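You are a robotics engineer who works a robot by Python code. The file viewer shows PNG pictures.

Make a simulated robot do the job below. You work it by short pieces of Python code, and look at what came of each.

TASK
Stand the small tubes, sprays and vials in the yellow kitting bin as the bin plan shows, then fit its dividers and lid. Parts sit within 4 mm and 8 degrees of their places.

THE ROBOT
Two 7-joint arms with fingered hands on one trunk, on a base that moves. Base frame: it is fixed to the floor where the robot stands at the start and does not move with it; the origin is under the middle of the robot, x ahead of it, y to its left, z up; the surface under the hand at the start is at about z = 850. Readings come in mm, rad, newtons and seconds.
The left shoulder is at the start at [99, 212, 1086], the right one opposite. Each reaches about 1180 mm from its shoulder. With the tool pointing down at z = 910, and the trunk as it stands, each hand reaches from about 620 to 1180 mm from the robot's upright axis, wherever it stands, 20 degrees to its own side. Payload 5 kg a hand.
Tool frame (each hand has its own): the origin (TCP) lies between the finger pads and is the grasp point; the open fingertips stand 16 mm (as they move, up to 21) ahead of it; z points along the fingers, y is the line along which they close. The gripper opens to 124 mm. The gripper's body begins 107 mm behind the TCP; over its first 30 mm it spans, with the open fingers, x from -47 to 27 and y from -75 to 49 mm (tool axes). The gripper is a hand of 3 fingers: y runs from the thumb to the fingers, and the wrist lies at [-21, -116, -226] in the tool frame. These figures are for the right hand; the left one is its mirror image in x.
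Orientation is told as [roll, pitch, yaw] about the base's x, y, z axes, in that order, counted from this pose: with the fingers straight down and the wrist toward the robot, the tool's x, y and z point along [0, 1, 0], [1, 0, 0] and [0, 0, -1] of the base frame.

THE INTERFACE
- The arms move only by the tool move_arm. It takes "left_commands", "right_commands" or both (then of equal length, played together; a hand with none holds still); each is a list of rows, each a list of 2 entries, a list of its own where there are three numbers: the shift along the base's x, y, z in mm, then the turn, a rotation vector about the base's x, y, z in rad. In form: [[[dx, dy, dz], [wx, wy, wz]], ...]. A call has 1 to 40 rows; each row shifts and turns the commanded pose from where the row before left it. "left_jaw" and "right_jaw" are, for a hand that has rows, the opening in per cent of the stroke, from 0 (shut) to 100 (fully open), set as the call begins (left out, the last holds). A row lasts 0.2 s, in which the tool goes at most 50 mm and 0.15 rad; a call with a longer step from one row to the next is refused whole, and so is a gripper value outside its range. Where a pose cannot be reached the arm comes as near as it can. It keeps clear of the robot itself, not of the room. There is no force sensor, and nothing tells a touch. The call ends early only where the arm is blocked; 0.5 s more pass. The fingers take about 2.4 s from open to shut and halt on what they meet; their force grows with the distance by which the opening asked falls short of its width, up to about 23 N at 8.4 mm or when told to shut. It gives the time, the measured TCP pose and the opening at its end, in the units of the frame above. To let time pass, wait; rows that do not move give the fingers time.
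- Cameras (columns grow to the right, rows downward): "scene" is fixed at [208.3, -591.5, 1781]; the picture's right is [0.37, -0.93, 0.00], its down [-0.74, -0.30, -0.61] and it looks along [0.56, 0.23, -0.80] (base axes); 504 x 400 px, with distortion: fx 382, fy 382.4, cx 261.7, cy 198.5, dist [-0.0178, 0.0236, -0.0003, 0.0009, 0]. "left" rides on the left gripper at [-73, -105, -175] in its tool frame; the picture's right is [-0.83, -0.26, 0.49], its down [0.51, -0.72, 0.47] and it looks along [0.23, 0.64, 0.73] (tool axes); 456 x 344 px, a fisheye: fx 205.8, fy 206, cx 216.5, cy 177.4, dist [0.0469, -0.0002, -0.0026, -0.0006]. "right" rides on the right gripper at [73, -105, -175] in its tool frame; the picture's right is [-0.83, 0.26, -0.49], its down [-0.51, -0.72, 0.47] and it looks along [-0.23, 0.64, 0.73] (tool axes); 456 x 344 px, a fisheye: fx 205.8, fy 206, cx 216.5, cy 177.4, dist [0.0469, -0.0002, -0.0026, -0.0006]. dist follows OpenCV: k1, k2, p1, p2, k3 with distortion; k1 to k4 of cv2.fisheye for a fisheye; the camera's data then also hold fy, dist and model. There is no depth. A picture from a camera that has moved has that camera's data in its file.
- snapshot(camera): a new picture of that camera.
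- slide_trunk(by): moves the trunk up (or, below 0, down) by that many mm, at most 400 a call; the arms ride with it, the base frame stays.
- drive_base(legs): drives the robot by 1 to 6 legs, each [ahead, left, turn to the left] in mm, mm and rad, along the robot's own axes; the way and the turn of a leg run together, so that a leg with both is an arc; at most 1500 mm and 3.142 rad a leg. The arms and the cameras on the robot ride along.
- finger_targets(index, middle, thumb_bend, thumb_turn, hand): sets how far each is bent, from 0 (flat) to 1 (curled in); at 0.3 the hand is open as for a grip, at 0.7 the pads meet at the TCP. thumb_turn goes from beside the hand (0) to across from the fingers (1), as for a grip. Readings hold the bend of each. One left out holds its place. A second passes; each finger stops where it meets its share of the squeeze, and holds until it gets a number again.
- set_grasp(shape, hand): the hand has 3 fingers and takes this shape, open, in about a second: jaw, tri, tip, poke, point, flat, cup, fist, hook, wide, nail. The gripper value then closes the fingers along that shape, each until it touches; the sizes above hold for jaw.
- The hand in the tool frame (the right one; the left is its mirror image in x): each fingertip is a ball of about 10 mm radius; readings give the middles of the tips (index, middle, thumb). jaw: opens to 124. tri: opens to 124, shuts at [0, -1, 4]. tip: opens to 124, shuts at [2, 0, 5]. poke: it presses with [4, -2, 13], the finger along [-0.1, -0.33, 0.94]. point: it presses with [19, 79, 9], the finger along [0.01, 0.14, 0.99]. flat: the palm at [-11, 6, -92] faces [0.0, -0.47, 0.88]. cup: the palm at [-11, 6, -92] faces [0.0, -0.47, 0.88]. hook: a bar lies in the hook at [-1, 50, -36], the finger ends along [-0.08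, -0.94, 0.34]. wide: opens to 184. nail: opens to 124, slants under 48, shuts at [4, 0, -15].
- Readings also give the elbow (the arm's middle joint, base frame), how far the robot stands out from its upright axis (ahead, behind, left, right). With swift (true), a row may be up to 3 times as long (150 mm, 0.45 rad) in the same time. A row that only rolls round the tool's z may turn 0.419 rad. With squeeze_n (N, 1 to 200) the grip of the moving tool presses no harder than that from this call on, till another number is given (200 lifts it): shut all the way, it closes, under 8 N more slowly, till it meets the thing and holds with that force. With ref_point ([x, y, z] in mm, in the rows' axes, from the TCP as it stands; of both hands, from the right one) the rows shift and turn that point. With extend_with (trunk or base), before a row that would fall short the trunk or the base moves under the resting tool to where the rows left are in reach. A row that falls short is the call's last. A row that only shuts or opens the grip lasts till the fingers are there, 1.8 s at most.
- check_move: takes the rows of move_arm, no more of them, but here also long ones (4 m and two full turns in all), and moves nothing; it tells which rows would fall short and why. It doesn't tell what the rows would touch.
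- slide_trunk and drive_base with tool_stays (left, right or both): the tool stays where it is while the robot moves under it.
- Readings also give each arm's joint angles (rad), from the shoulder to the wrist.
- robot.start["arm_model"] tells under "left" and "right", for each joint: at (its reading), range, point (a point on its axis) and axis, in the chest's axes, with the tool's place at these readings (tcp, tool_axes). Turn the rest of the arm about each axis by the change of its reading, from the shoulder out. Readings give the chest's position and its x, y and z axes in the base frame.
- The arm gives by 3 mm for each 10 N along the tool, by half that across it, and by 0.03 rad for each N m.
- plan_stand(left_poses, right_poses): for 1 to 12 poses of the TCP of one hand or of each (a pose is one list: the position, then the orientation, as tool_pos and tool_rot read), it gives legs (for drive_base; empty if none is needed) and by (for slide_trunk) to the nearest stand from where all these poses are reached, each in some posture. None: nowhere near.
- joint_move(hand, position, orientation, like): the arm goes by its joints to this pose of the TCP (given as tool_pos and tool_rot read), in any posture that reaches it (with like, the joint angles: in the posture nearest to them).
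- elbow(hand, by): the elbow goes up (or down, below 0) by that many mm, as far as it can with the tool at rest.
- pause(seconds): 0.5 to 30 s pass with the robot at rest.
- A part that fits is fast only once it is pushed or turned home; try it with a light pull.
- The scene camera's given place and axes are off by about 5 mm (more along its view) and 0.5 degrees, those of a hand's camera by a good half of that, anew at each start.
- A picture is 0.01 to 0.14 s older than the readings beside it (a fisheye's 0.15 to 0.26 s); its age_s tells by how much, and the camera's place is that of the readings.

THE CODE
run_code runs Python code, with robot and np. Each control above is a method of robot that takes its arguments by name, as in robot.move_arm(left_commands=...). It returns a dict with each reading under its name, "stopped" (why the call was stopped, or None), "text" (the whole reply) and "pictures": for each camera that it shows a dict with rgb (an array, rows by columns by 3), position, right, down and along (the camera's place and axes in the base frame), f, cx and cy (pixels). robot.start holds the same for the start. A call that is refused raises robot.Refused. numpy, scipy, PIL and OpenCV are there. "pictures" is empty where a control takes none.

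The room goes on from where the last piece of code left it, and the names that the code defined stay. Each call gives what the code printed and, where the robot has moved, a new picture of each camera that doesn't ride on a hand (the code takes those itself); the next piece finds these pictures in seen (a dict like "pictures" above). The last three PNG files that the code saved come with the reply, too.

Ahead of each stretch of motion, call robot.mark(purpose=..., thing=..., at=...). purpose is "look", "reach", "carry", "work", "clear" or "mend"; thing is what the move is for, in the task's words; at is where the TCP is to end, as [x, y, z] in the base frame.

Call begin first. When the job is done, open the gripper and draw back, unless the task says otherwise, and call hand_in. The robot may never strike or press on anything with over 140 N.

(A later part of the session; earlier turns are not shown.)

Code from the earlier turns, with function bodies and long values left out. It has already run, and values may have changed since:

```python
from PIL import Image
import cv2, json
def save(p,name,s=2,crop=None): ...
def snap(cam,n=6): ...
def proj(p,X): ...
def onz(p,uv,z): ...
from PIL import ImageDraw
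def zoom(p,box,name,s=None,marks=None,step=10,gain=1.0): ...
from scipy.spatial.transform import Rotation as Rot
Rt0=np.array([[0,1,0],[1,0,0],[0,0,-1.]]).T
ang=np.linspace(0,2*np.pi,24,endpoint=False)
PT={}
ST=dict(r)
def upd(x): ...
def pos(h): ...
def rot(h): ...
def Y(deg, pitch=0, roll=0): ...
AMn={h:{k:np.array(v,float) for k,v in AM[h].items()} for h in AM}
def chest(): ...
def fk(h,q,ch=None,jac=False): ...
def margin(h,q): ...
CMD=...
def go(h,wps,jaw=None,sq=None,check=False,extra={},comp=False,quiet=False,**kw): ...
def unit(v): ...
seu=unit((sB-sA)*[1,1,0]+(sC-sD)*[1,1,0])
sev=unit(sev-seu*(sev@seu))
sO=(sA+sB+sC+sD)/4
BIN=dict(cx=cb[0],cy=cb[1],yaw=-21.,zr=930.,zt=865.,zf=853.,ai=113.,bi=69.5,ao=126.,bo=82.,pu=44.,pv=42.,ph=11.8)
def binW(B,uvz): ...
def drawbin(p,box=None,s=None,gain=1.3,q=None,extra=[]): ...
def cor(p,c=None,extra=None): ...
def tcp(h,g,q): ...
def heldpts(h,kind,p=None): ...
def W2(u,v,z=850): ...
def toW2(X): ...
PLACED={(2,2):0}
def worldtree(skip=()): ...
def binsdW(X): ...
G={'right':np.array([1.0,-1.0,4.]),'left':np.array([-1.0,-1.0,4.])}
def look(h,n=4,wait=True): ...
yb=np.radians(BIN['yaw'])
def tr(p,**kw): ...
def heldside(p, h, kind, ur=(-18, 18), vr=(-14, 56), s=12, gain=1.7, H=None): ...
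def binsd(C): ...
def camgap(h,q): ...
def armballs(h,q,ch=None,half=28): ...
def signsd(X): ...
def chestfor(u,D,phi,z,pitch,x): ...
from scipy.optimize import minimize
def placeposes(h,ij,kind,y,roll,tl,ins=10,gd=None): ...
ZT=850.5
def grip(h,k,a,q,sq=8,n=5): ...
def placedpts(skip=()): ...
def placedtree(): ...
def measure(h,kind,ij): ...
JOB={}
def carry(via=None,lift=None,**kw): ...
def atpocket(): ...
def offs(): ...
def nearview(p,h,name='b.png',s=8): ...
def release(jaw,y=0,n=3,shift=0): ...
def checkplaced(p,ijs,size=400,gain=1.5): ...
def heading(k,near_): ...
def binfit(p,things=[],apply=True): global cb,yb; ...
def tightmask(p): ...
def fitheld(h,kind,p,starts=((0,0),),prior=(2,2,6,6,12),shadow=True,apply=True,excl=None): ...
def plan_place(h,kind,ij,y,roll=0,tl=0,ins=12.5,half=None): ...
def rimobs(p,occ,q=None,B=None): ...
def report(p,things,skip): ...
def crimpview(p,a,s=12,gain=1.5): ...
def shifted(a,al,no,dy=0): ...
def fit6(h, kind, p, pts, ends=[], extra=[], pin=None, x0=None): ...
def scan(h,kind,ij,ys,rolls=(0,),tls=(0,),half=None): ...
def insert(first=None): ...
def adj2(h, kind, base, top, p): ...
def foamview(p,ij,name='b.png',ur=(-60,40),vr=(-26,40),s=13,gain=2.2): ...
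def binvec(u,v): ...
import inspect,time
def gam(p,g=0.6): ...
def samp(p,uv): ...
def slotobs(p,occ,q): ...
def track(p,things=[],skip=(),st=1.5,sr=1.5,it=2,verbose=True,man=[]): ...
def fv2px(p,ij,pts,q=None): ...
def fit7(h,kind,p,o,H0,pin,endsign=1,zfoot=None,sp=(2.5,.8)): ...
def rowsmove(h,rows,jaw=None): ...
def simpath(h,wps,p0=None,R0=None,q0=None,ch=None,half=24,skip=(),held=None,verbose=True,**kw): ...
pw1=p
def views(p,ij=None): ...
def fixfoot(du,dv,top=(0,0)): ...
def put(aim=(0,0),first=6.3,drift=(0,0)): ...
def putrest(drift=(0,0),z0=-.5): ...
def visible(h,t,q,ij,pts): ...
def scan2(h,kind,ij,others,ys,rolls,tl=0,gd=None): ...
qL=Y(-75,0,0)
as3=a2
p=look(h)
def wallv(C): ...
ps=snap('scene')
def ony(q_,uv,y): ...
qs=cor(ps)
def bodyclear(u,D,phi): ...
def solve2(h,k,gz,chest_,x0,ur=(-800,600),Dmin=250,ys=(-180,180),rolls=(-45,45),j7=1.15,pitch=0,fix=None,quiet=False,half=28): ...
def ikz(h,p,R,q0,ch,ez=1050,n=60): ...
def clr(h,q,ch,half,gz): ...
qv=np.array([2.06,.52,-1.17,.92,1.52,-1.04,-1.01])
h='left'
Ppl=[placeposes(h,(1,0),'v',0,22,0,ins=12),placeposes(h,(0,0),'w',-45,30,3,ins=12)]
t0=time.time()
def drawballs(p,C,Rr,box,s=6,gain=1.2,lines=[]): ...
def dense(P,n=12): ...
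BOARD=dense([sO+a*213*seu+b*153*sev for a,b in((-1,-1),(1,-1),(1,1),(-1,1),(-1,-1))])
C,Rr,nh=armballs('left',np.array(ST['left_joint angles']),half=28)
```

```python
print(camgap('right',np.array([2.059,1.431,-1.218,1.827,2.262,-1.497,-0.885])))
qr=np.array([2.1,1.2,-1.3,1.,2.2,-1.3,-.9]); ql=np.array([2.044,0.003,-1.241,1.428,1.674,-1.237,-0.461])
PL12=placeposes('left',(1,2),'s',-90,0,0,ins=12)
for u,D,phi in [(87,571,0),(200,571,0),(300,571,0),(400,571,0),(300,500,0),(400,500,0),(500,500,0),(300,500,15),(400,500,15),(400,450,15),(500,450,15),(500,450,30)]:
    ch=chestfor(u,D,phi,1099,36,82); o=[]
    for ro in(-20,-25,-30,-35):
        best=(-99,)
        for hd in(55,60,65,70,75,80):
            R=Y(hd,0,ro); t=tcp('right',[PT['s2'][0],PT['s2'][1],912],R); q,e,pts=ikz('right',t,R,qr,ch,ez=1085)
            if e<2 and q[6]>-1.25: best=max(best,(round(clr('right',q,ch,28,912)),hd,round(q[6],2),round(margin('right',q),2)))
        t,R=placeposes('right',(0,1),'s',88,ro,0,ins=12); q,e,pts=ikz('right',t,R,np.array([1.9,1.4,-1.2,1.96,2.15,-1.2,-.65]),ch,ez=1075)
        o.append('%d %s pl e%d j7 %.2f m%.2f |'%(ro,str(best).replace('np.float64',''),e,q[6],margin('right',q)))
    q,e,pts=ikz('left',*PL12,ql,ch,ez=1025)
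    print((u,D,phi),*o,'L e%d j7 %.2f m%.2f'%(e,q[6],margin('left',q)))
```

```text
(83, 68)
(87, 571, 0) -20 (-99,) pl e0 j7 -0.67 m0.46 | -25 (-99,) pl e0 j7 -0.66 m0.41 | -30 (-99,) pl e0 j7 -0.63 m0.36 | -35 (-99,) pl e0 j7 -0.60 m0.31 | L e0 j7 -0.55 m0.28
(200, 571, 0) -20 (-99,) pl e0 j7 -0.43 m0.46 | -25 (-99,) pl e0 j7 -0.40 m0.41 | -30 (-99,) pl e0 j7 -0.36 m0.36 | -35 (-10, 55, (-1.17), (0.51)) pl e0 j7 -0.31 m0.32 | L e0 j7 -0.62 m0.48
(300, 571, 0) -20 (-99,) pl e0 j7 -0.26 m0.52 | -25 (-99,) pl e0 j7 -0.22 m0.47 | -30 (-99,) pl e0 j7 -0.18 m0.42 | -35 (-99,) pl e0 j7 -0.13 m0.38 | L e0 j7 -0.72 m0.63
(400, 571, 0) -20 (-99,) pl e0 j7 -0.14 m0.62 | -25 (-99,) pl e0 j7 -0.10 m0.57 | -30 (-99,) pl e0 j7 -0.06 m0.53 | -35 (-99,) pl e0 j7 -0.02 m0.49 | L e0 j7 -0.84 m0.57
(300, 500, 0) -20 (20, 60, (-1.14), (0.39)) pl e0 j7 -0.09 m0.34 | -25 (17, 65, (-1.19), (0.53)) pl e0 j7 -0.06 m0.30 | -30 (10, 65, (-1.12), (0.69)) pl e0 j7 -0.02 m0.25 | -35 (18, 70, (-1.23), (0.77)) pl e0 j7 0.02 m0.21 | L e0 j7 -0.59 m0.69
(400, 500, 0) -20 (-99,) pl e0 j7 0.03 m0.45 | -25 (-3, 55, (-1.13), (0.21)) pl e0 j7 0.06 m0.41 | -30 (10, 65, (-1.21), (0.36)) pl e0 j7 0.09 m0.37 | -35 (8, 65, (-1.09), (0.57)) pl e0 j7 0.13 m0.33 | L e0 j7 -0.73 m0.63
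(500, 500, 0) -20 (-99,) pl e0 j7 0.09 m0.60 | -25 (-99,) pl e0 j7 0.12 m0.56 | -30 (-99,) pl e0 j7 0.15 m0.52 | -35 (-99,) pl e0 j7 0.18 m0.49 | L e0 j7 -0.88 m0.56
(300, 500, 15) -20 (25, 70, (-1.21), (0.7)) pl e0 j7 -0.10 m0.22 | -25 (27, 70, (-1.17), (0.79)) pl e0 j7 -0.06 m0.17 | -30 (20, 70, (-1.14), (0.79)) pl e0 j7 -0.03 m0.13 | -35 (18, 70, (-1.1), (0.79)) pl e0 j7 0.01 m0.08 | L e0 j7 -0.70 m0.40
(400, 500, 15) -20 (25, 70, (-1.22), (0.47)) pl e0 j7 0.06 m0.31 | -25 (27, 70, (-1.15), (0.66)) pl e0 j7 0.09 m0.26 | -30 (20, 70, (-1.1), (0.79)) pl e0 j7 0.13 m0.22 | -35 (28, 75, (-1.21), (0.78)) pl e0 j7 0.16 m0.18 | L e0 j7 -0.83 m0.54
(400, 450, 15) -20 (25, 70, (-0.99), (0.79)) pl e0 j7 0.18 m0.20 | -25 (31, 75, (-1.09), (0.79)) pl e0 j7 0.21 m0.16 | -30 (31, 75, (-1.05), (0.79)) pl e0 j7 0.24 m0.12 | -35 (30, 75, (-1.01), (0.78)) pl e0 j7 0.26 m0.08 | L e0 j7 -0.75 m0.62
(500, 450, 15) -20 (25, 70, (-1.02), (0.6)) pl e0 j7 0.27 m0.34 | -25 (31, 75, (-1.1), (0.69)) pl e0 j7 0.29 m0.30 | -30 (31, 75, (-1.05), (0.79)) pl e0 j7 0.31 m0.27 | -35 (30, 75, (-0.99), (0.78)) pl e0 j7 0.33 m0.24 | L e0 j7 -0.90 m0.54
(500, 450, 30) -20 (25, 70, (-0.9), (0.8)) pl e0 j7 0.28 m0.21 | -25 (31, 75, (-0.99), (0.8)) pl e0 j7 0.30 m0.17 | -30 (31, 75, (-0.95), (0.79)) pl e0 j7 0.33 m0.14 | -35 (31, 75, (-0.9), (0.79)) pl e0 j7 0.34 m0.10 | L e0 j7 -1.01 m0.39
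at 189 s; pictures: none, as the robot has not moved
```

```python
scan2('right','s',(0,1),[(1,2),(0,0),(1,0),(2,0)],(70,80,90,100,110),(-30,-25,-20))
scan2('left','s',(1,2),[],(-110,-100,-90,-80,-70),(0,))
h='right'; park=np.array([580,-640,1020.]); qP=Y(20,0,0)
wps=[(np.array([600,-345,1010.]),None),(park,qP)]
simpath(h,wps)
robot.mark(purpose='clear',thing='white tube',at=park.tolist())
go(h,wps,v=48)
h='left'
robot.mark(purpose='reach',thing='spray',at=tcp(h,[as3[0],as3[1],ZT+61.5],qL).tolist())
Pg=grip(h,'s3',as3,qL)
heldside(gam(Pg,.8),h,'s',ur=(-25,25),vr=(-30,85),s=9,gain=1.1).save('a.png')
```

```text
right s (0, 1) tl 0 (yaw: bin/parts/vis)
  -30   70: 10/  6/6   80: 13/  6/8   90: 16/  7/7  100: 13/  8/4  110:  9/  8/6
  -25   70: 10/  7/7   80: 13/  7/8   90: 16/  7/7  100: 13/  9/6  110:  9/  9/6
  -20   70: 10/  7/7   80: 13/  7/9   90: 16/  8/9  100: 13/  9/8  110:  9/  9/8
left s (1, 2) tl 0 (yaw: bin/parts/vis)
    0 -110: 39/ 10/9 -100: 39/  9/9  -90: 39/  8/9  -80: 39/  8/9  -70: 39/  9/9
{'sign': (266.0, 0.0), 'wall': (410.0, 0.96), 'bin': (36.0, 0.0), 'things': (115.0, 0.96), 'placed': (47.0, 0.0), 'held': (99.0, 0.0), 'margin': (0.57, 0.0), '-err': (-0.0, 0.33)} q [ 1.97  1.74 -1.03  1.77  1.86 -1.25 -0.29] cam (31, 103) elb [  56. -689. 1112.]
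right t 191.4 [581.3, -641.1, 1019.6] [ 0.5 -0.1 20. ] gap 8.8 tips [[2.5, 14.7, 5.8], [-12.1, -4.6, -58.1], [-0.1, -16.5, 4.2]] q [1.965, 1.735, -1.019, 1.761, 1.864, -1.251, -0.297] elb [59.0, -689.7, 1110.0]  
   err [ 1.3 -1.1 -0.4] [ 0.52  0.07 -0.  ]
left t 194.8 [920.1, 42.5, 915.7] [  0.2   0.2 -75.2] gap 13.5 tips [[-2.1, 16.5, 5.0], [13.5, -4.9, -68.5], [-0.3, -15.6, 2.4]] q [2.061, 0.435, -1.134, 1.136, 1.681, -1.34, -0.674] elb [547.3, 381.4, 1029.5]  
   err [ 0.6  0.4 -0.3]
at 195 s; pictures: scene, a.png
```

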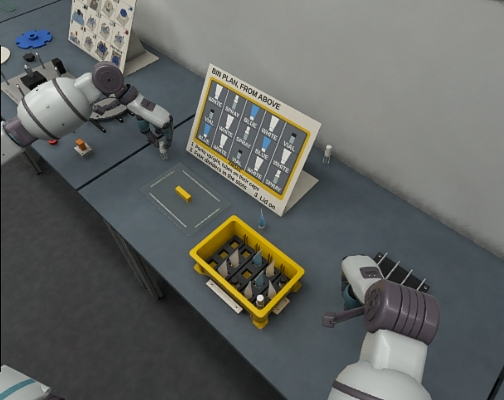

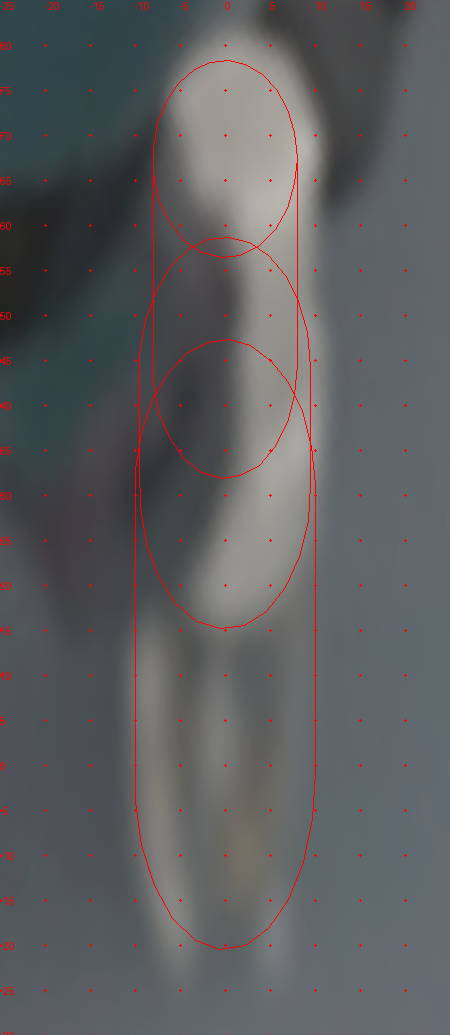

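```python
adj2(h,'s',(-.3,-2),(1.6,1.8),Pg)
ps=snap('scene'); binfit(ps,placedpts(),apply=False)
t,q,ax=plan_place(h,'s',(1,2),-92); JOB['up']=16.5
p0=CMD[h][0]; via=[(p0+[0,0,40],None),(np.array([p0[0]-70,p0[1]+0,1020.]),None)]
simpath(h,via+[(t+[0,0,98],q),(t+ax*16.5,q)],held='s',half=19)
p=carry(via=via,v=46); views(p)
```

```text
foot [-1.5 -1.8 65.5] grip [-1.6  0.7  4.1] tips mid [-1.2  0.5  3.7]
bin [ 623.74 -386.99  -20.47] moved (u,v) [ 0.13 -0.08] 1 33
tilt 0.0 bin (np.float64(38.7), array([ -1., -22.,   3.])) parts 6.6
{'sign': (77.0, 0.0), 'wall': (333.0, 0.0), 'bin': (55.0, 0.98), 'things': (78.0, 0.0), 'placed': (17.0, 0.98), 'held': (68.0, 0.0), 'margin': (0.28, 0.85), '-err': (-0.0, 0.73)} q [ 2.08 -0.1  -1.24  1.31  1.74 -1.3  -0.6 ] cam (56, 92) elb [ 569.  127. 1034.]
left t 198.6 [624.9, -388.6, 938.4] [  -0.1   -2.3 -112.6] gap 13.4 tips [[-2.1, 16.5, 5.0], [12.8, -3.1, -72.2], [-1.1, -16.3, 3.2]] q [2.271, -0.07, -1.487, 1.304, 2.016, -1.103, -0.665] elb [575.6, 141.1, 1116.9]  
   err [-0.8 -1.9  2. ] [ 0.01 -0.03 -0.11]
track pk 4 rim 21 slot 18 rms 0.91 tcp [ 625.4 -388.9  938.1] minus cmd [-0.3 -2.2  1.7] [-0.03  0.01  0.01]
  slots {-66: [(-48, 0.0), (-36, 0.4), (-30, 0.0), (-24, 0.4), (-18, 0.4), (-12, -0.2), (6, 0.2), (12, 0.0), (18, -0.0), (24, 0.0), (30, 0.2), (36, 0.1), (42, 0.1), (48, 0.0), (54, 0.2)], -22: [(48, -0.0), (54, 0.1)], 22: [(-18, -0.1)]}
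foot off (u,v,z) [2.16 0.47 1.7 ]
foot seen at [5. 2.] height 5.7 slope [-0.48 -0.26] [[-2.1, 16.5, 5.0], [12.8, -3.1, -72.2], [-1.1, -16.3, 3.2]]
at 199 s; pictures: scene, a.png, b.png
```

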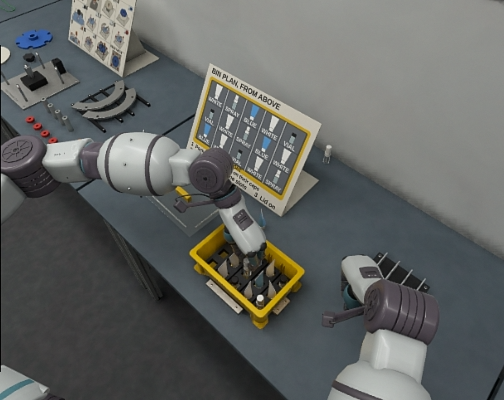

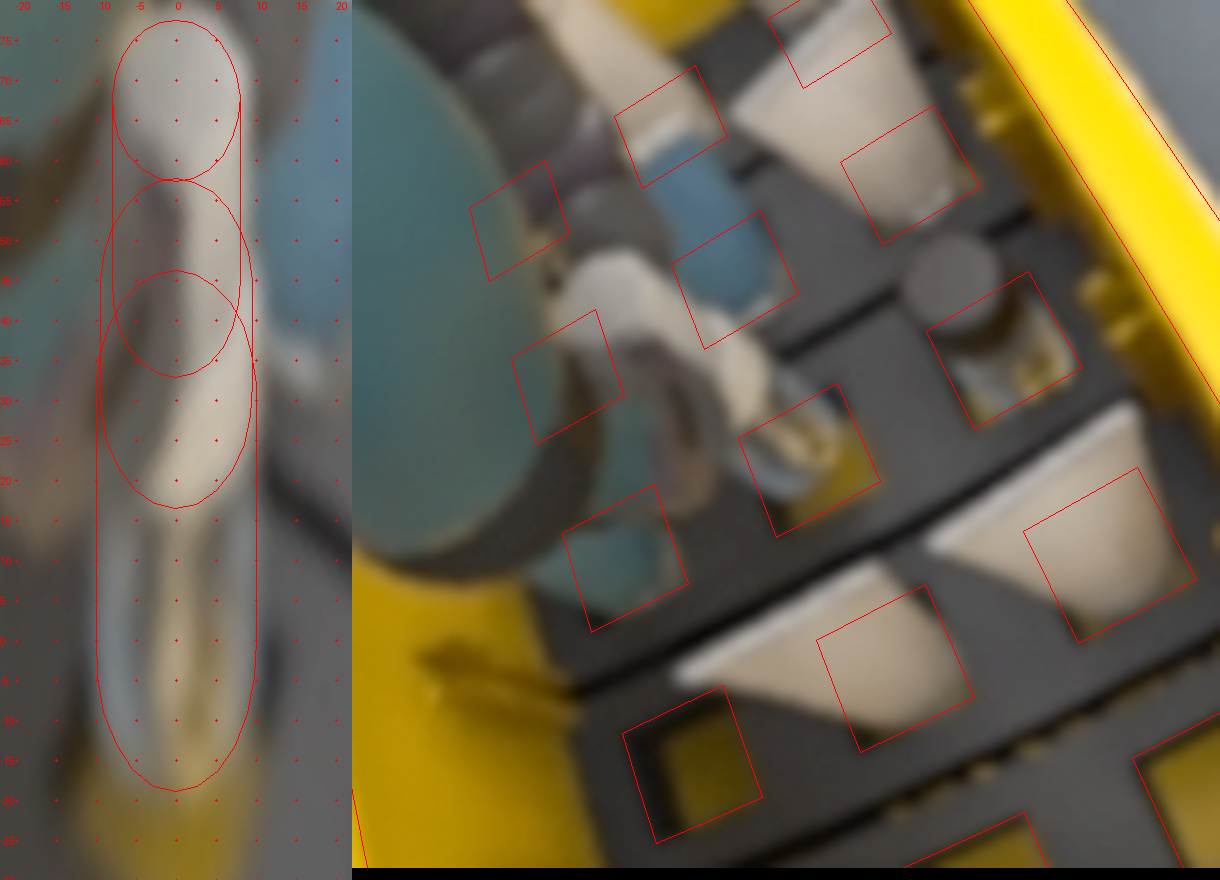

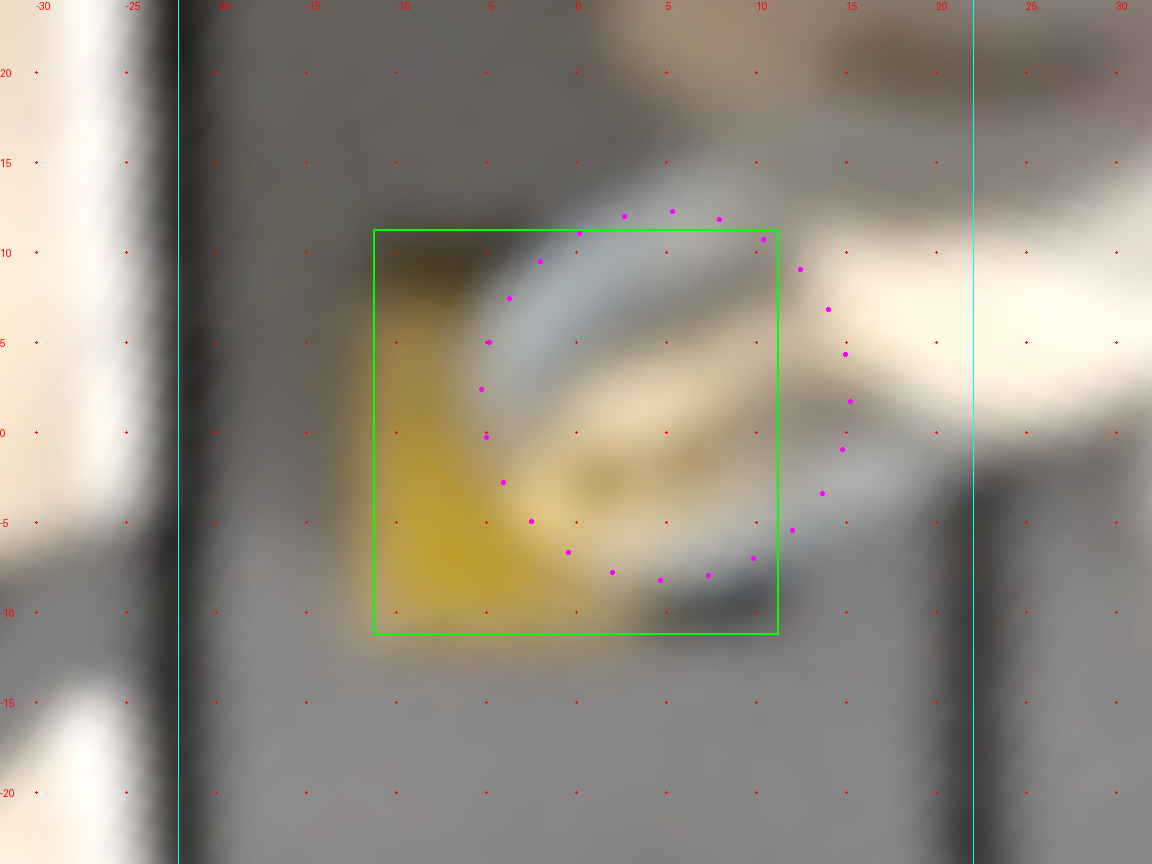

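```python
fixfoot(-.3,0)
JOB['up']=14.7; offs(); d=JOB['d']
rowsmove(h,[d*.6,d*.4]); p=atpocket(); views(p)
```

```text
foot off (u,v,z) [1.86 0.47 3.5 ]
track pk 4 rim 21 slot 14 rms 0.89 tcp [ 626.1 -387.2  933. ] minus cmd [ 0.2 -2.4  0.2] [-0.02  0.02  0.03]
  slots {-66: [(-54, -0.1), (-36, 0.2), (-30, -0.2), (-18, 0.3), (6, 0.0), (12, 0.1), (18, 0.1), (36, 0.0), (48, 0.1), (54, 0.2)], -22: [(48, 0.3), (54, 0.1)], 22: [(-18, 0.0)]}
foot off (u,v,z) [-0.09  0.53 -1.51]
foot seen at [0.3 0.7] height 0.7 slope [-0.5  -0.27] [[-2.1, 16.5, 5.0], [12.8, -3.1, -72.2], [-1.1, -16.3, 3.2]]
at 200 s; pictures: scene, a.png, b.png
```

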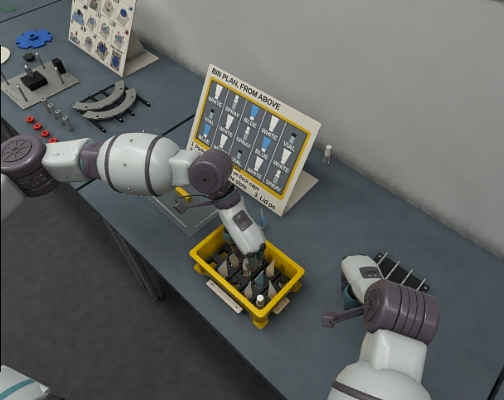

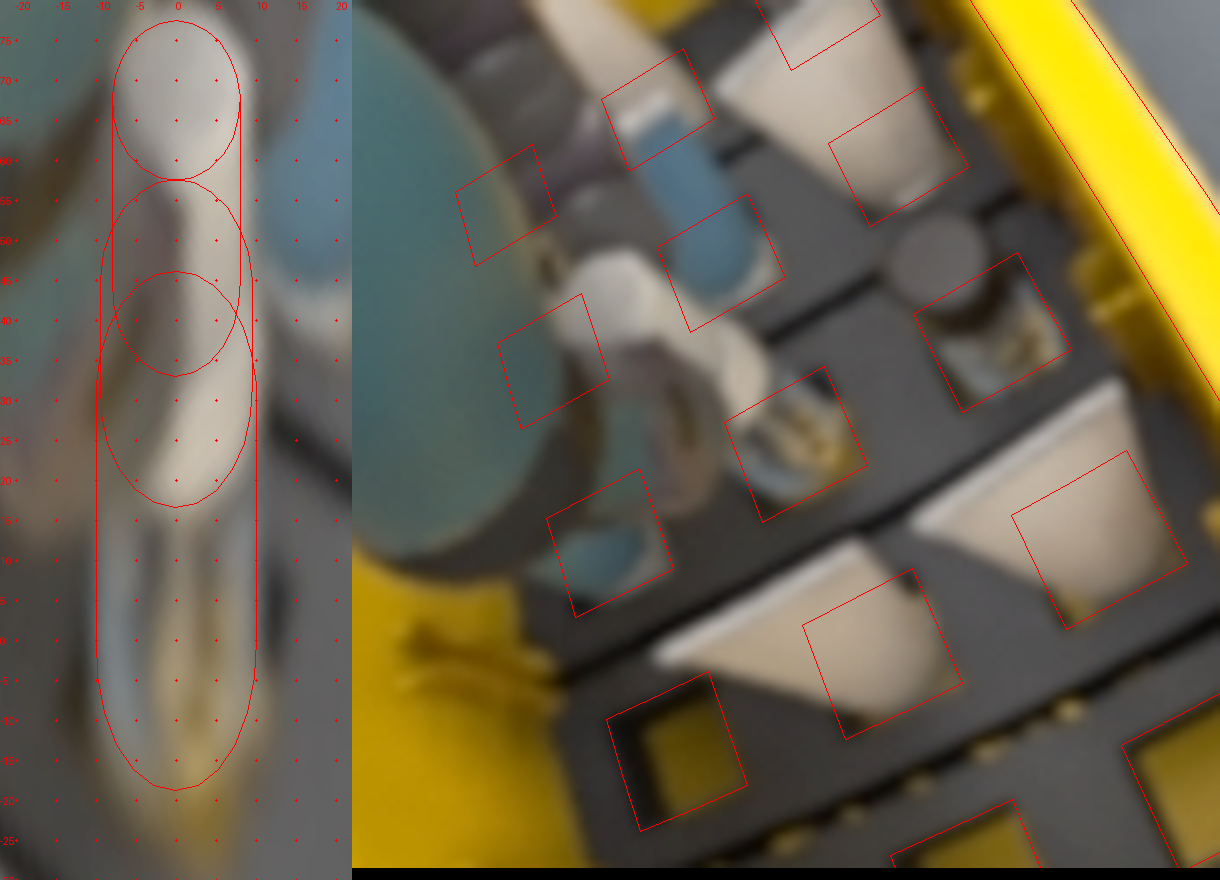

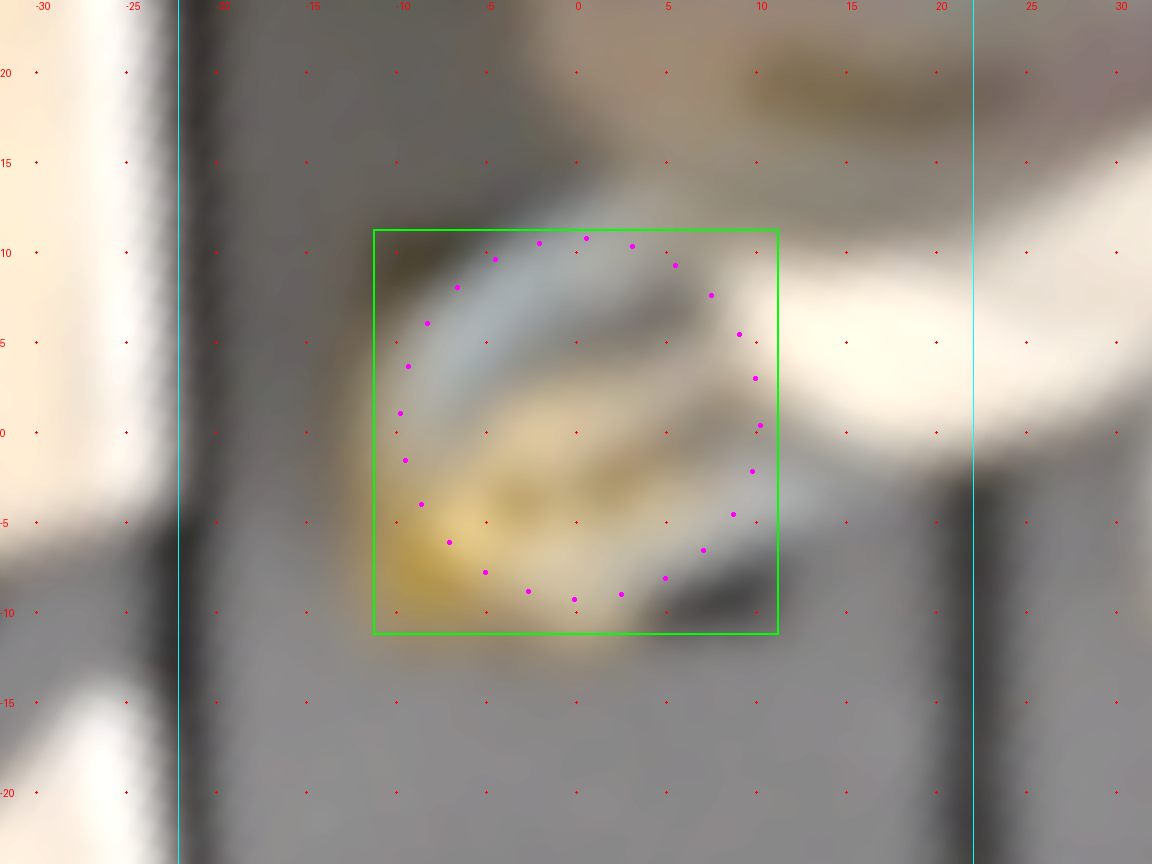

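```python
JOB['up']=13.2
ok=put(aim=(-.1,-.1),first=5)
if ok:
    release(17,y=0,n=3)
    p=look(h); tr(p,things=placedpts(),skip=list(PLACED)); checkplaced(p,[(1,2),(1,1),(2,1)],size=420).save('a.png'); drawbin(p).save('b.png')
else:
    p=measure(h,'s',(1,2)); views(p)
```

```text
foot off (u,v,z) [-0.09  0.53 -0.01]
after first: dz -0.6 was 0.1 tips [[-2.1, 16.5, 5.0], [12.8, -3.1, -72.2], [-1.1, -16.3, 3.2]] 13.4
after rest: dz 0.3 tips [[-2.1, 16.5, 5.0], [12.8, -3.1, -72.2], [-1.1, -16.3, 3.2]] 13.4
left t 203.8 [625.5, -384.0, 920.4] [  -0.1   -2.3 -112.6] gap 20.2 tips [[-2.2, 20.3, 4.8], [12.4, -3.9, -57.5], [0.5, -20.6, 3.0]] q [2.258, -0.058, -1.508, 1.321, 2.014, -1.08, -0.67] elb [576.1, 148.5, 1109.3]  
   err [0.2 0.6 0.7] None
track pk 4 rim 22 slot 13 rms 0.92 tcp [ 626.9 -385.8  968.6] minus cmd [ 1.6 -1.2  0.6] [-0.01 -0.01  0.01]
  slots {-66: [(-54, 0.6), (-30, 0.1), (-24, 0.5), (-18, 0.1), (-12, 0.6), (12, 0.1), (18, -0.1), (30, 0.2), (36, 0.0), (42, 0.0), (48, 0.1)], -22: [(54, -0.1)], 22: [(-18, -0.0)]}
at 205 s; pictures: scene, a.png, b.png
```

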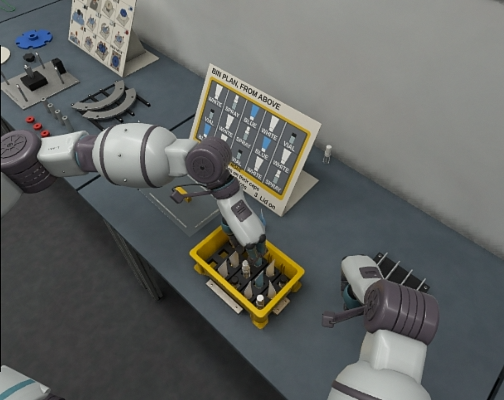

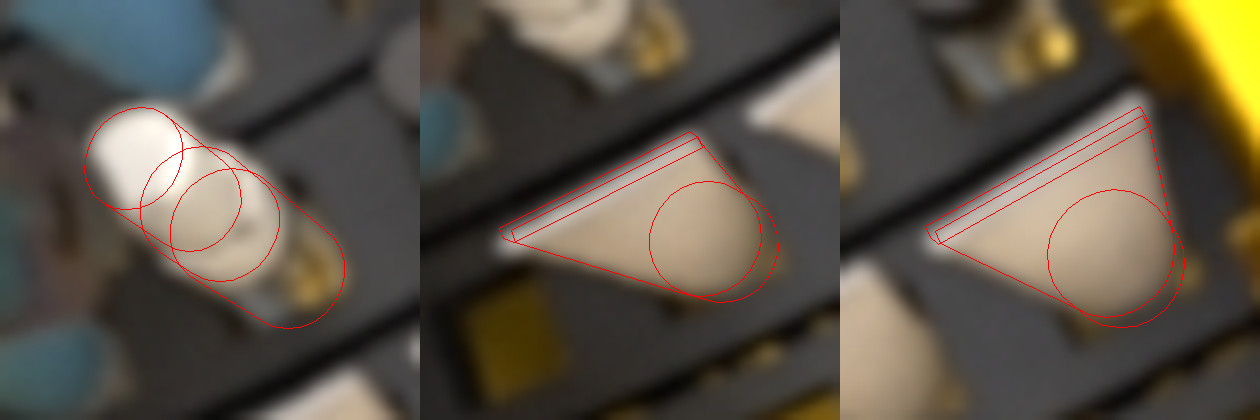

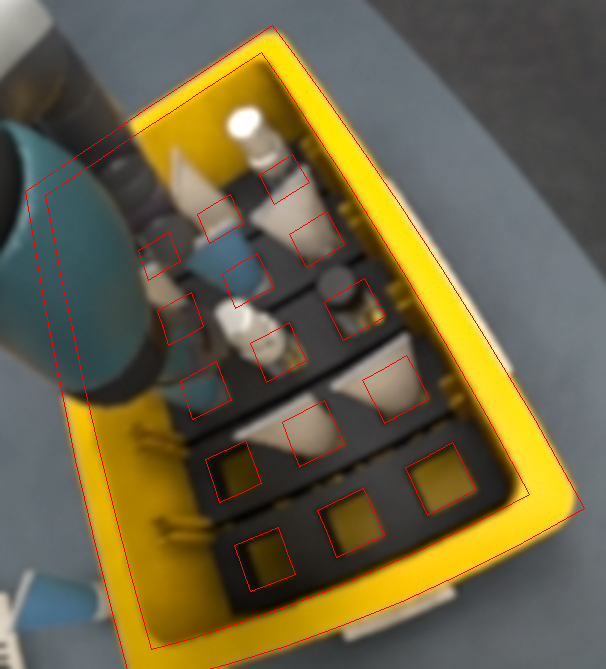

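```python
def basepose(): b=ST['robot x, y, heading']; return np.array([b[0],b[1],b[2]])
def legto(u,D,phi,b=None):
    b=basepose() if b is None else b; o=W2(u,-517-D,0); th=np.radians(phi)-b[2]; d=Rot.from_euler('z',-b[2]).apply([o[0]-b[0],o[1]-b[1],0])[:2]
    A=np.sinc(th/np.pi); Bq=(1-np.cos(th))/th if abs(th)>1e-6 else 0; v=np.linalg.solve([[A,-Bq],[Bq,A]],d); return [round(float(v[0]),1),round(float(v[1]),1),round(float(th),4)]
def along(leg,s,b):
    th=leg[2]*s; A=np.sinc(th/np.pi); Bq=(1-np.cos(th))/th if abs(th)>1e-6 else 0; d=np.array([[A,-Bq],[Bq,A]])@np.array(leg[:2])*s
    d=Rot.from_euler('z',b[2]).apply([d[0],d[1],0]); return np.array([b[0]+d[0],b[1]+d[1],b[2]+th])
def simdrive(leg,lift={},held={}):
    b=basepose(); R0=Rot.from_euler('z',-b[2]); S={}
    for h in('left','right'):
        C,Rr,nh=armballs(h,np.array(ST[h+'_joint angles']),half=24); C[:nh,2]+=lift.get(h,0)
        if h in held: X=heldpts(h,held[h]); C=np.vstack([C,X]); Rr=np.concatenate([Rr,np.zeros(len(X))])
        S[h]=(R0.apply(C-[b[0],b[1],0]),Rr)
    tree=worldtree()
    for s in np.linspace(0,1,9):
        c=along(leg,s,b); w=toW2([[c[0],c[1],0]])[0]; o=[]
        for h,(L,Rr) in S.items():
            X=Rot.from_euler('z',c[2]).apply(L)+[c[0],c[1],0]; o.append('%s sign %d bin %d things %d wall %d low %d'%(h,(signsd(X)-Rr).min(),(binsdW(X)-Rr).min(),(tree.query(X)[0]-Rr).min(),(wallv(X)-Rr).min(),(X[:,2]-Rr).min()))
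        print(round(s,2),'u %d D %d phi %d legs %d'%(w[0],-517-w[1],np.degrees(c[2]),bodyclear(w[0],-517-w[1],np.degrees(c[2])).min()),*o)
leg=legto(-550,310,-60); print(leg,basepose()); simdrive(leg,lift={'left':45})
# heights of the neighbour's things, from two views
pr=look('right',wait=False); save(pr,'a.png',s=2.5); zoom(snap('scene'),(0,20,180,200),'b.png',s=6,gain=1.3)
```

```text
[162.7, 707.2, -1.0442] [-4.1   -1.1   -0.003]
0.0 u 89 D 575 phi 0 legs 477 left sign 231 bin 92 things 157 wall 420 low 998 right sign 340 bin 127 things 113 wall 404 low 1004
0.12 u -1 D 580 phi -7 legs 436 left sign 242 bin 74 things 179 wall 433 low 998 right sign 381 bin 134 things 158 wall 467 low 1004
0.25 u -91 D 574 phi -15 legs 394 left sign 254 bin 67 things 202 wall 448 low 998 right sign 420 bin 134 things 211 wall 530 low 1004
0.38 u -180 D 556 phi -22 legs 353 left sign 267 bin 66 things 225 wall 463 low 998 right sign 455 bin 134 things 267 wall 594 low 1004
0.5 u -266 D 527 phi -30 legs 299 left sign 268 bin 72 things 248 wall 476 low 998 right sign 490 bin 150 things 322 wall 657 low 1004
0.62 u -347 D 487 phi -37 legs 247 left sign 262 bin 81 things 263 wall 470 low 998 right sign 524 bin 181 things 377 wall 717 low 1004
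0.75 u -423 D 437 phi -45 legs 197 left sign 236 bin 95 things 250 wall 440 low 998 right sign 556 bin 219 things 430 wall 773 low 1004
0.88 u -491 D 377 phi -52 legs 153 left sign 208 bin 110 things 218 wall 405 low 998 right sign 587 bin 261 things 482 wall 822 low 1004
1.0 u -551 D 309 phi -60 legs 115 left sign 180 bin 125 things 181 wall 365 low 998 right sign 616 bin 302 things 533 wall 867 low 1004
at 205 s; pictures: a.png, b.png
```

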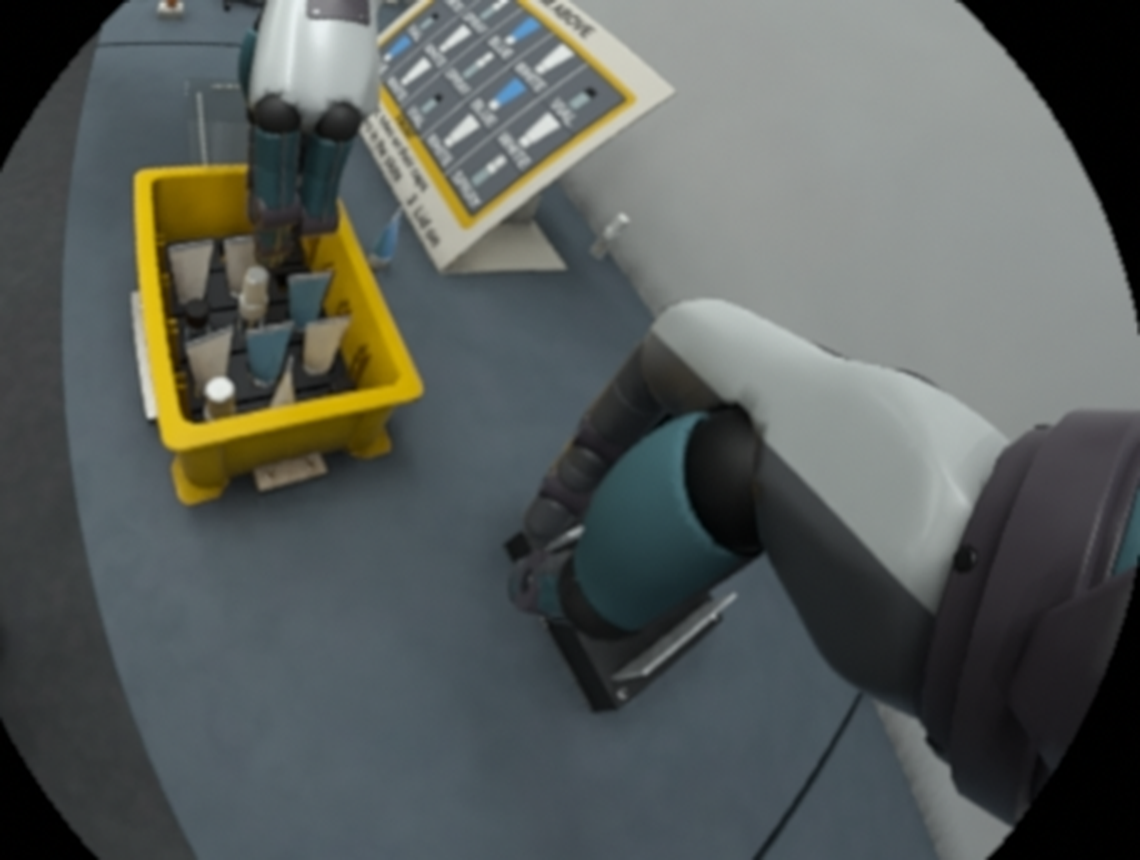

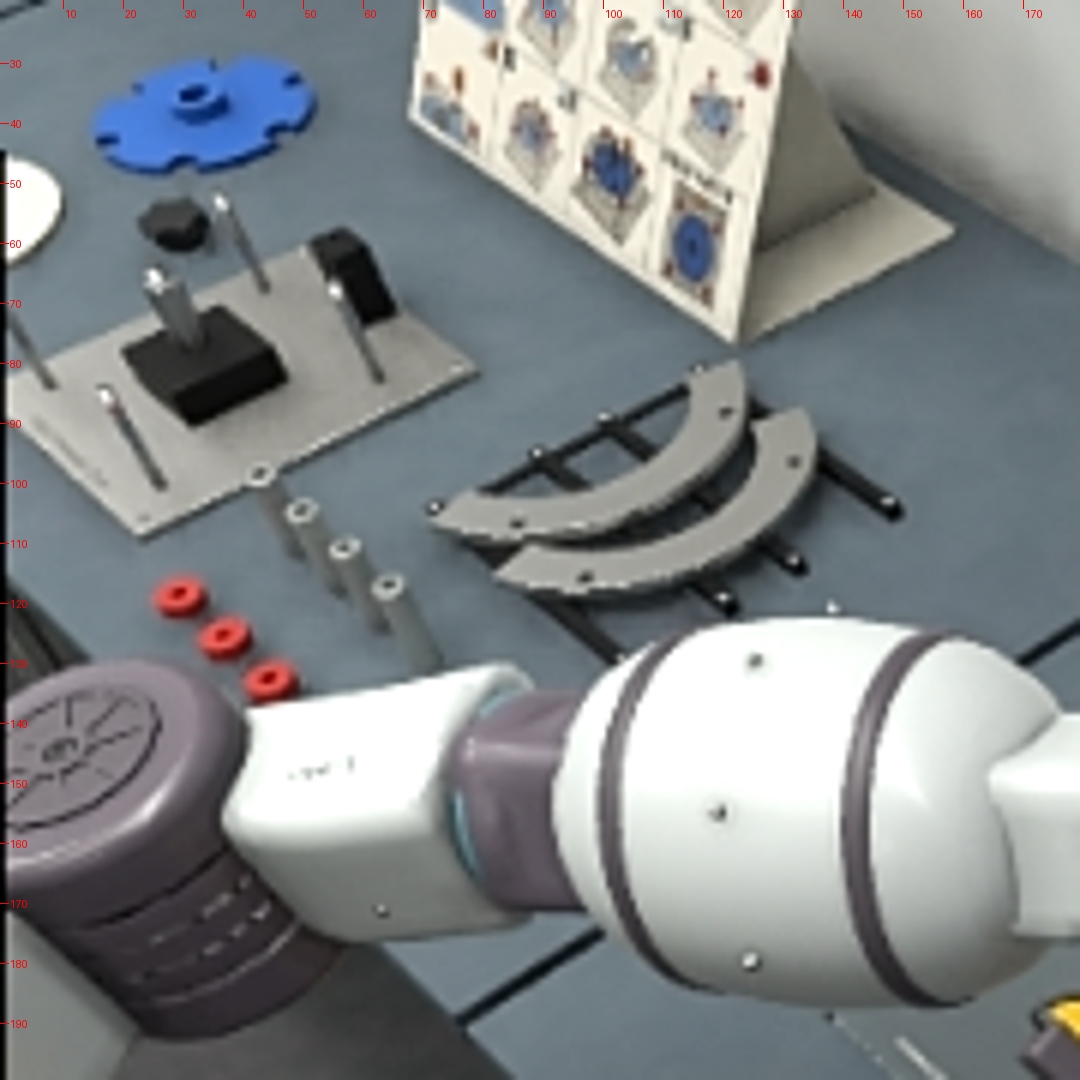

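```python
h='left'; p0=CMD[h][0]
robot.mark(purpose='reach',thing='vial',at=[float(PT['v3'][0]),float(PT['v3'][1]),892.])
go(h,[(p0+[0,0,45],None)],v=30,ease=(.6,),end=(.6,))
def drive(leg):
    b0=basepose(); x=upd(robot.drive_base(legs=[leg])); b1=basepose(); print(x['text'].split('\n')[0][:300],x['stopped']); w=toW2([[b1[0],b1[1],0]])[0]
    print('base',b1,'expected',along(leg,1,b0).round(3),'u %d D %d phi %.1f'%(w[0],-517-w[1],np.degrees(b1[2])))
    dR=Rot.from_euler('z',b1[2]-b0[2])
    for h_ in('left','right'):
        pe=dR.apply(CMD[h_][0]-[b0[0],b0[1],0])+[b1[0],b1[1],0]; print(h_,'read',pos(h_),'carried along',pe.round(1),np.degrees((rot(h_)*(dR*CMD[h_][1]).inv()).as_rotvec()).round(2))
        CMD[h_]=(pos(h_),rot(h_))
    print(ST['chest position'],ST['chest axes'])
drive(leg)
```

```text
left t 206.5 [625.3, -384.4, 1013.2] [  -0.1   -2.3 -112.6] gap 20.2 tips [[-2.2, 20.3, 4.8], [13.7, -4.0, -56.6], [0.5, -20.6, 3.0]] q [2.388, -0.07, -1.482, 1.269, 2.135, -1.14, -0.672] elb [565.2, 140.9, 1174.0]  
   err [-0.   0.2  0.2] [ 0.01 -0.03 -0.11]
time_s: 213.3 None
base [465.    517.4    -1.037] expected [469.002 505.491  -1.047] u -560 D 317 phi -59.4
left read [ 457.6 -218.6 1013.5] carried along [ 457.3 -219.6 1013. ] [ 0.1  -0.   -0.11]
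right read [ 213.6 -309.5 1018.5] carried along [ 214.7 -311.3 1020. ] [ 0.08 -0.36 -0.12]
[509.6, 444.8, 1095.1] [[0.4114, -0.6931, -0.5919], [0.8601, 0.5101, 0.0004], [0.3017, -0.5093, 0.806]]
at 213 s; pictures: scene
```

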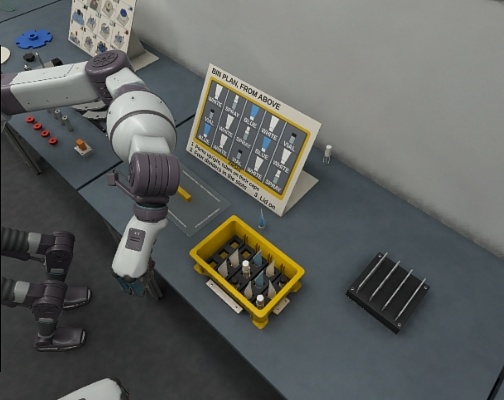

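```python
ps=snap('scene'); h='left'
C,Rr,nh=armballs('left',np.array(ST['left_joint angles']),half=21)
drawballs(ps,C,Rr,(60,130,230,320),s=6).save('a.png')
pl=look('left',wait=False); pr=look('right',wait=False)
drawballs(pl,C[:1],Rr[:1],(0,0,456,344),s=3,gain=1.6,lines=[dense([W2(-400,-517),W2(900,-517)],40),dense([binW(BIN,[a*BIN['ao'],b*BIN['bo'],932])[0] for a,b in((-1,-1),(1,-1),(1,1),(-1,1),(-1,-1))])]).save('b.png')
ch=chest(); qv=np.array([2.06,.52,-1.17,.92,1.52,-1.04,-1.01])
def detail(h,q,ch=None,half=28):
    C,Rr,nh=armballs(h,q,ch,half); s=signsd(C)-Rr; w=wallv(C)-Rr; p,R,_=fk(h,q,ch); L=(C-p)@R; fing=L[:,2]>-112; fing[nh:]=False; cam=(~fing); cam[nh:]=False; arm=np.arange(len(C))>=nh
    return 'board f%d c%d a%d wall f%d c%d a%d'%(s[fing].min(),s[cam].min(),s[arm].min(),w[fing].min(),w[cam].min(),w[arm].min())
for ez in (1030,1100):
 for pi in (0,-6):
  for ro in (16,20,24):
    o=[]
    for hd in (-110,-115,-120,-125):
        R=Y(hd,pi,ro); t=tcp(h,[PT['v3'][0],PT['v3'][1],888],R); q,e,pts=ikz(h,t,R,qv,ch,ez=ez); o.append('%d: %s e%d|'%(hd,detail(h,q),e))
    print(ez,pi,ro,*o)
```

```text
1030 0 16 -110: board f89 c24 a21 wall f17 c20 a8 e0| -115: board f86 c32 a32 wall f17 c18 a-1 e0| -120: board f82 c41 a40 wall f14 c13 a-11 e0| -125: board f79 c51 a44 wall f12 c7 a-22 e0|
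1030 0 20 -110: board f83 c19 a5 wall f19 c28 a23 e0| -115: board f80 c27 a16 wall f17 c29 a13 e0| -120: board f77 c37 a26 wall f14 c23 a3 e0| -125: board f75 c46 a38 wall f12 c18 a-7 e0|
1030 0 24 -110: board f74 c15 a-8 wall f19 c37 a38 e0| -115: board f72 c24 a0 wall f17 c37 a28 e0| -120: board f69 c33 a11 wall f14 c34 a18 e0| -125: board f67 c43 a23 wall f12 c28 a7 e0|
1030 -6 16 -110: board f88 c30 a22 wall f17 c20 a8 e0| -115: board f87 c39 a34 wall f17 c17 a-3 e0| -120: board f84 c49 a47 wall f14 c10 a-15 e0| -125: board f82 c61 a60 wall f12 c3 a-27 e0|
1030 -6 20 -110: board f83 c25 a7 wall f19 c28 a23 e0| -115: board f82 c34 a19 wall f17 c27 a11 e0| -120: board f80 c45 a32 wall f14 c21 a0 e0| -125: board f79 c56 a45 wall f12 c14 a-12 e0|
1030 -6 24 -110: board f75 c21 a-4 wall f19 c37 a39 e0| -115: board f74 c31 a6 wall f17 c36 a26 e0| -120: board f72 c41 a17 wall f14 c31 a14 e0| -125: board f71 c53 a30 wall f12 c24 a1 e0|
1100 0 16 -110: board f89 c24 a21 wall f17 c20 a7 e0| -115: board f86 c32 a32 wall f17 c18 a-1 e0| -120: board f82 c41 a41 wall f14 c12 a-11 e0| -125: board f79 c51 a46 wall f12 c7 a-21 e0|
1100 0 20 -110: board f83 c19 a5 wall f19 c28 a23 e0| -115: board f80 c27 a16 wall f17 c29 a13 e0| -120: board f77 c36 a27 wall f14 c23 a3 e0| -125: board f75 c46 a38 wall f12 c18 a-7 e0|
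1100 0 24 -110: board f74 c15 a-9 wall f19 c37 a38 e0| -115: board f72 c24 a0 wall f17 c37 a28 e0| -120: board f69 c33 a11 wall f14 c34 a18 e0| -125: board f67 c43 a23 wall f12 c28 a7 e0|
1100 -6 16 -110: board f87 c30 a22 wall f17 c20 a8 e0| -115: board f87 c39 a34 wall f17 c17 a-3 e0| -120: board f85 c49 a47 wall f14 c10 a-15 e0| -125: board f82 c61 a61 wall f12 c3 a-26 e0|
1100 -6 20 -110: board f83 c25 a7 wall f19 c29 a23 e0| -115: board f82 c34 a19 wall f17 c27 a11 e0| -120: board f80 c45 a32 wall f14 c21 a0 e0| -125: board f79 c56 a45 wall f12 c14 a-12 e0|
1100 -6 24 -110: board f75 c21 a-4 wall f19 c37 a38 e0| -115: board f74 c31 a6 wall f17 c36 a26 e0| -120: board f72 c41 a17 wall f14 c31 a14 e0| -125: board f71 c53 a31 wall f12 c24 a2 e0|
at 213 s; pictures: a.png, b.png
```

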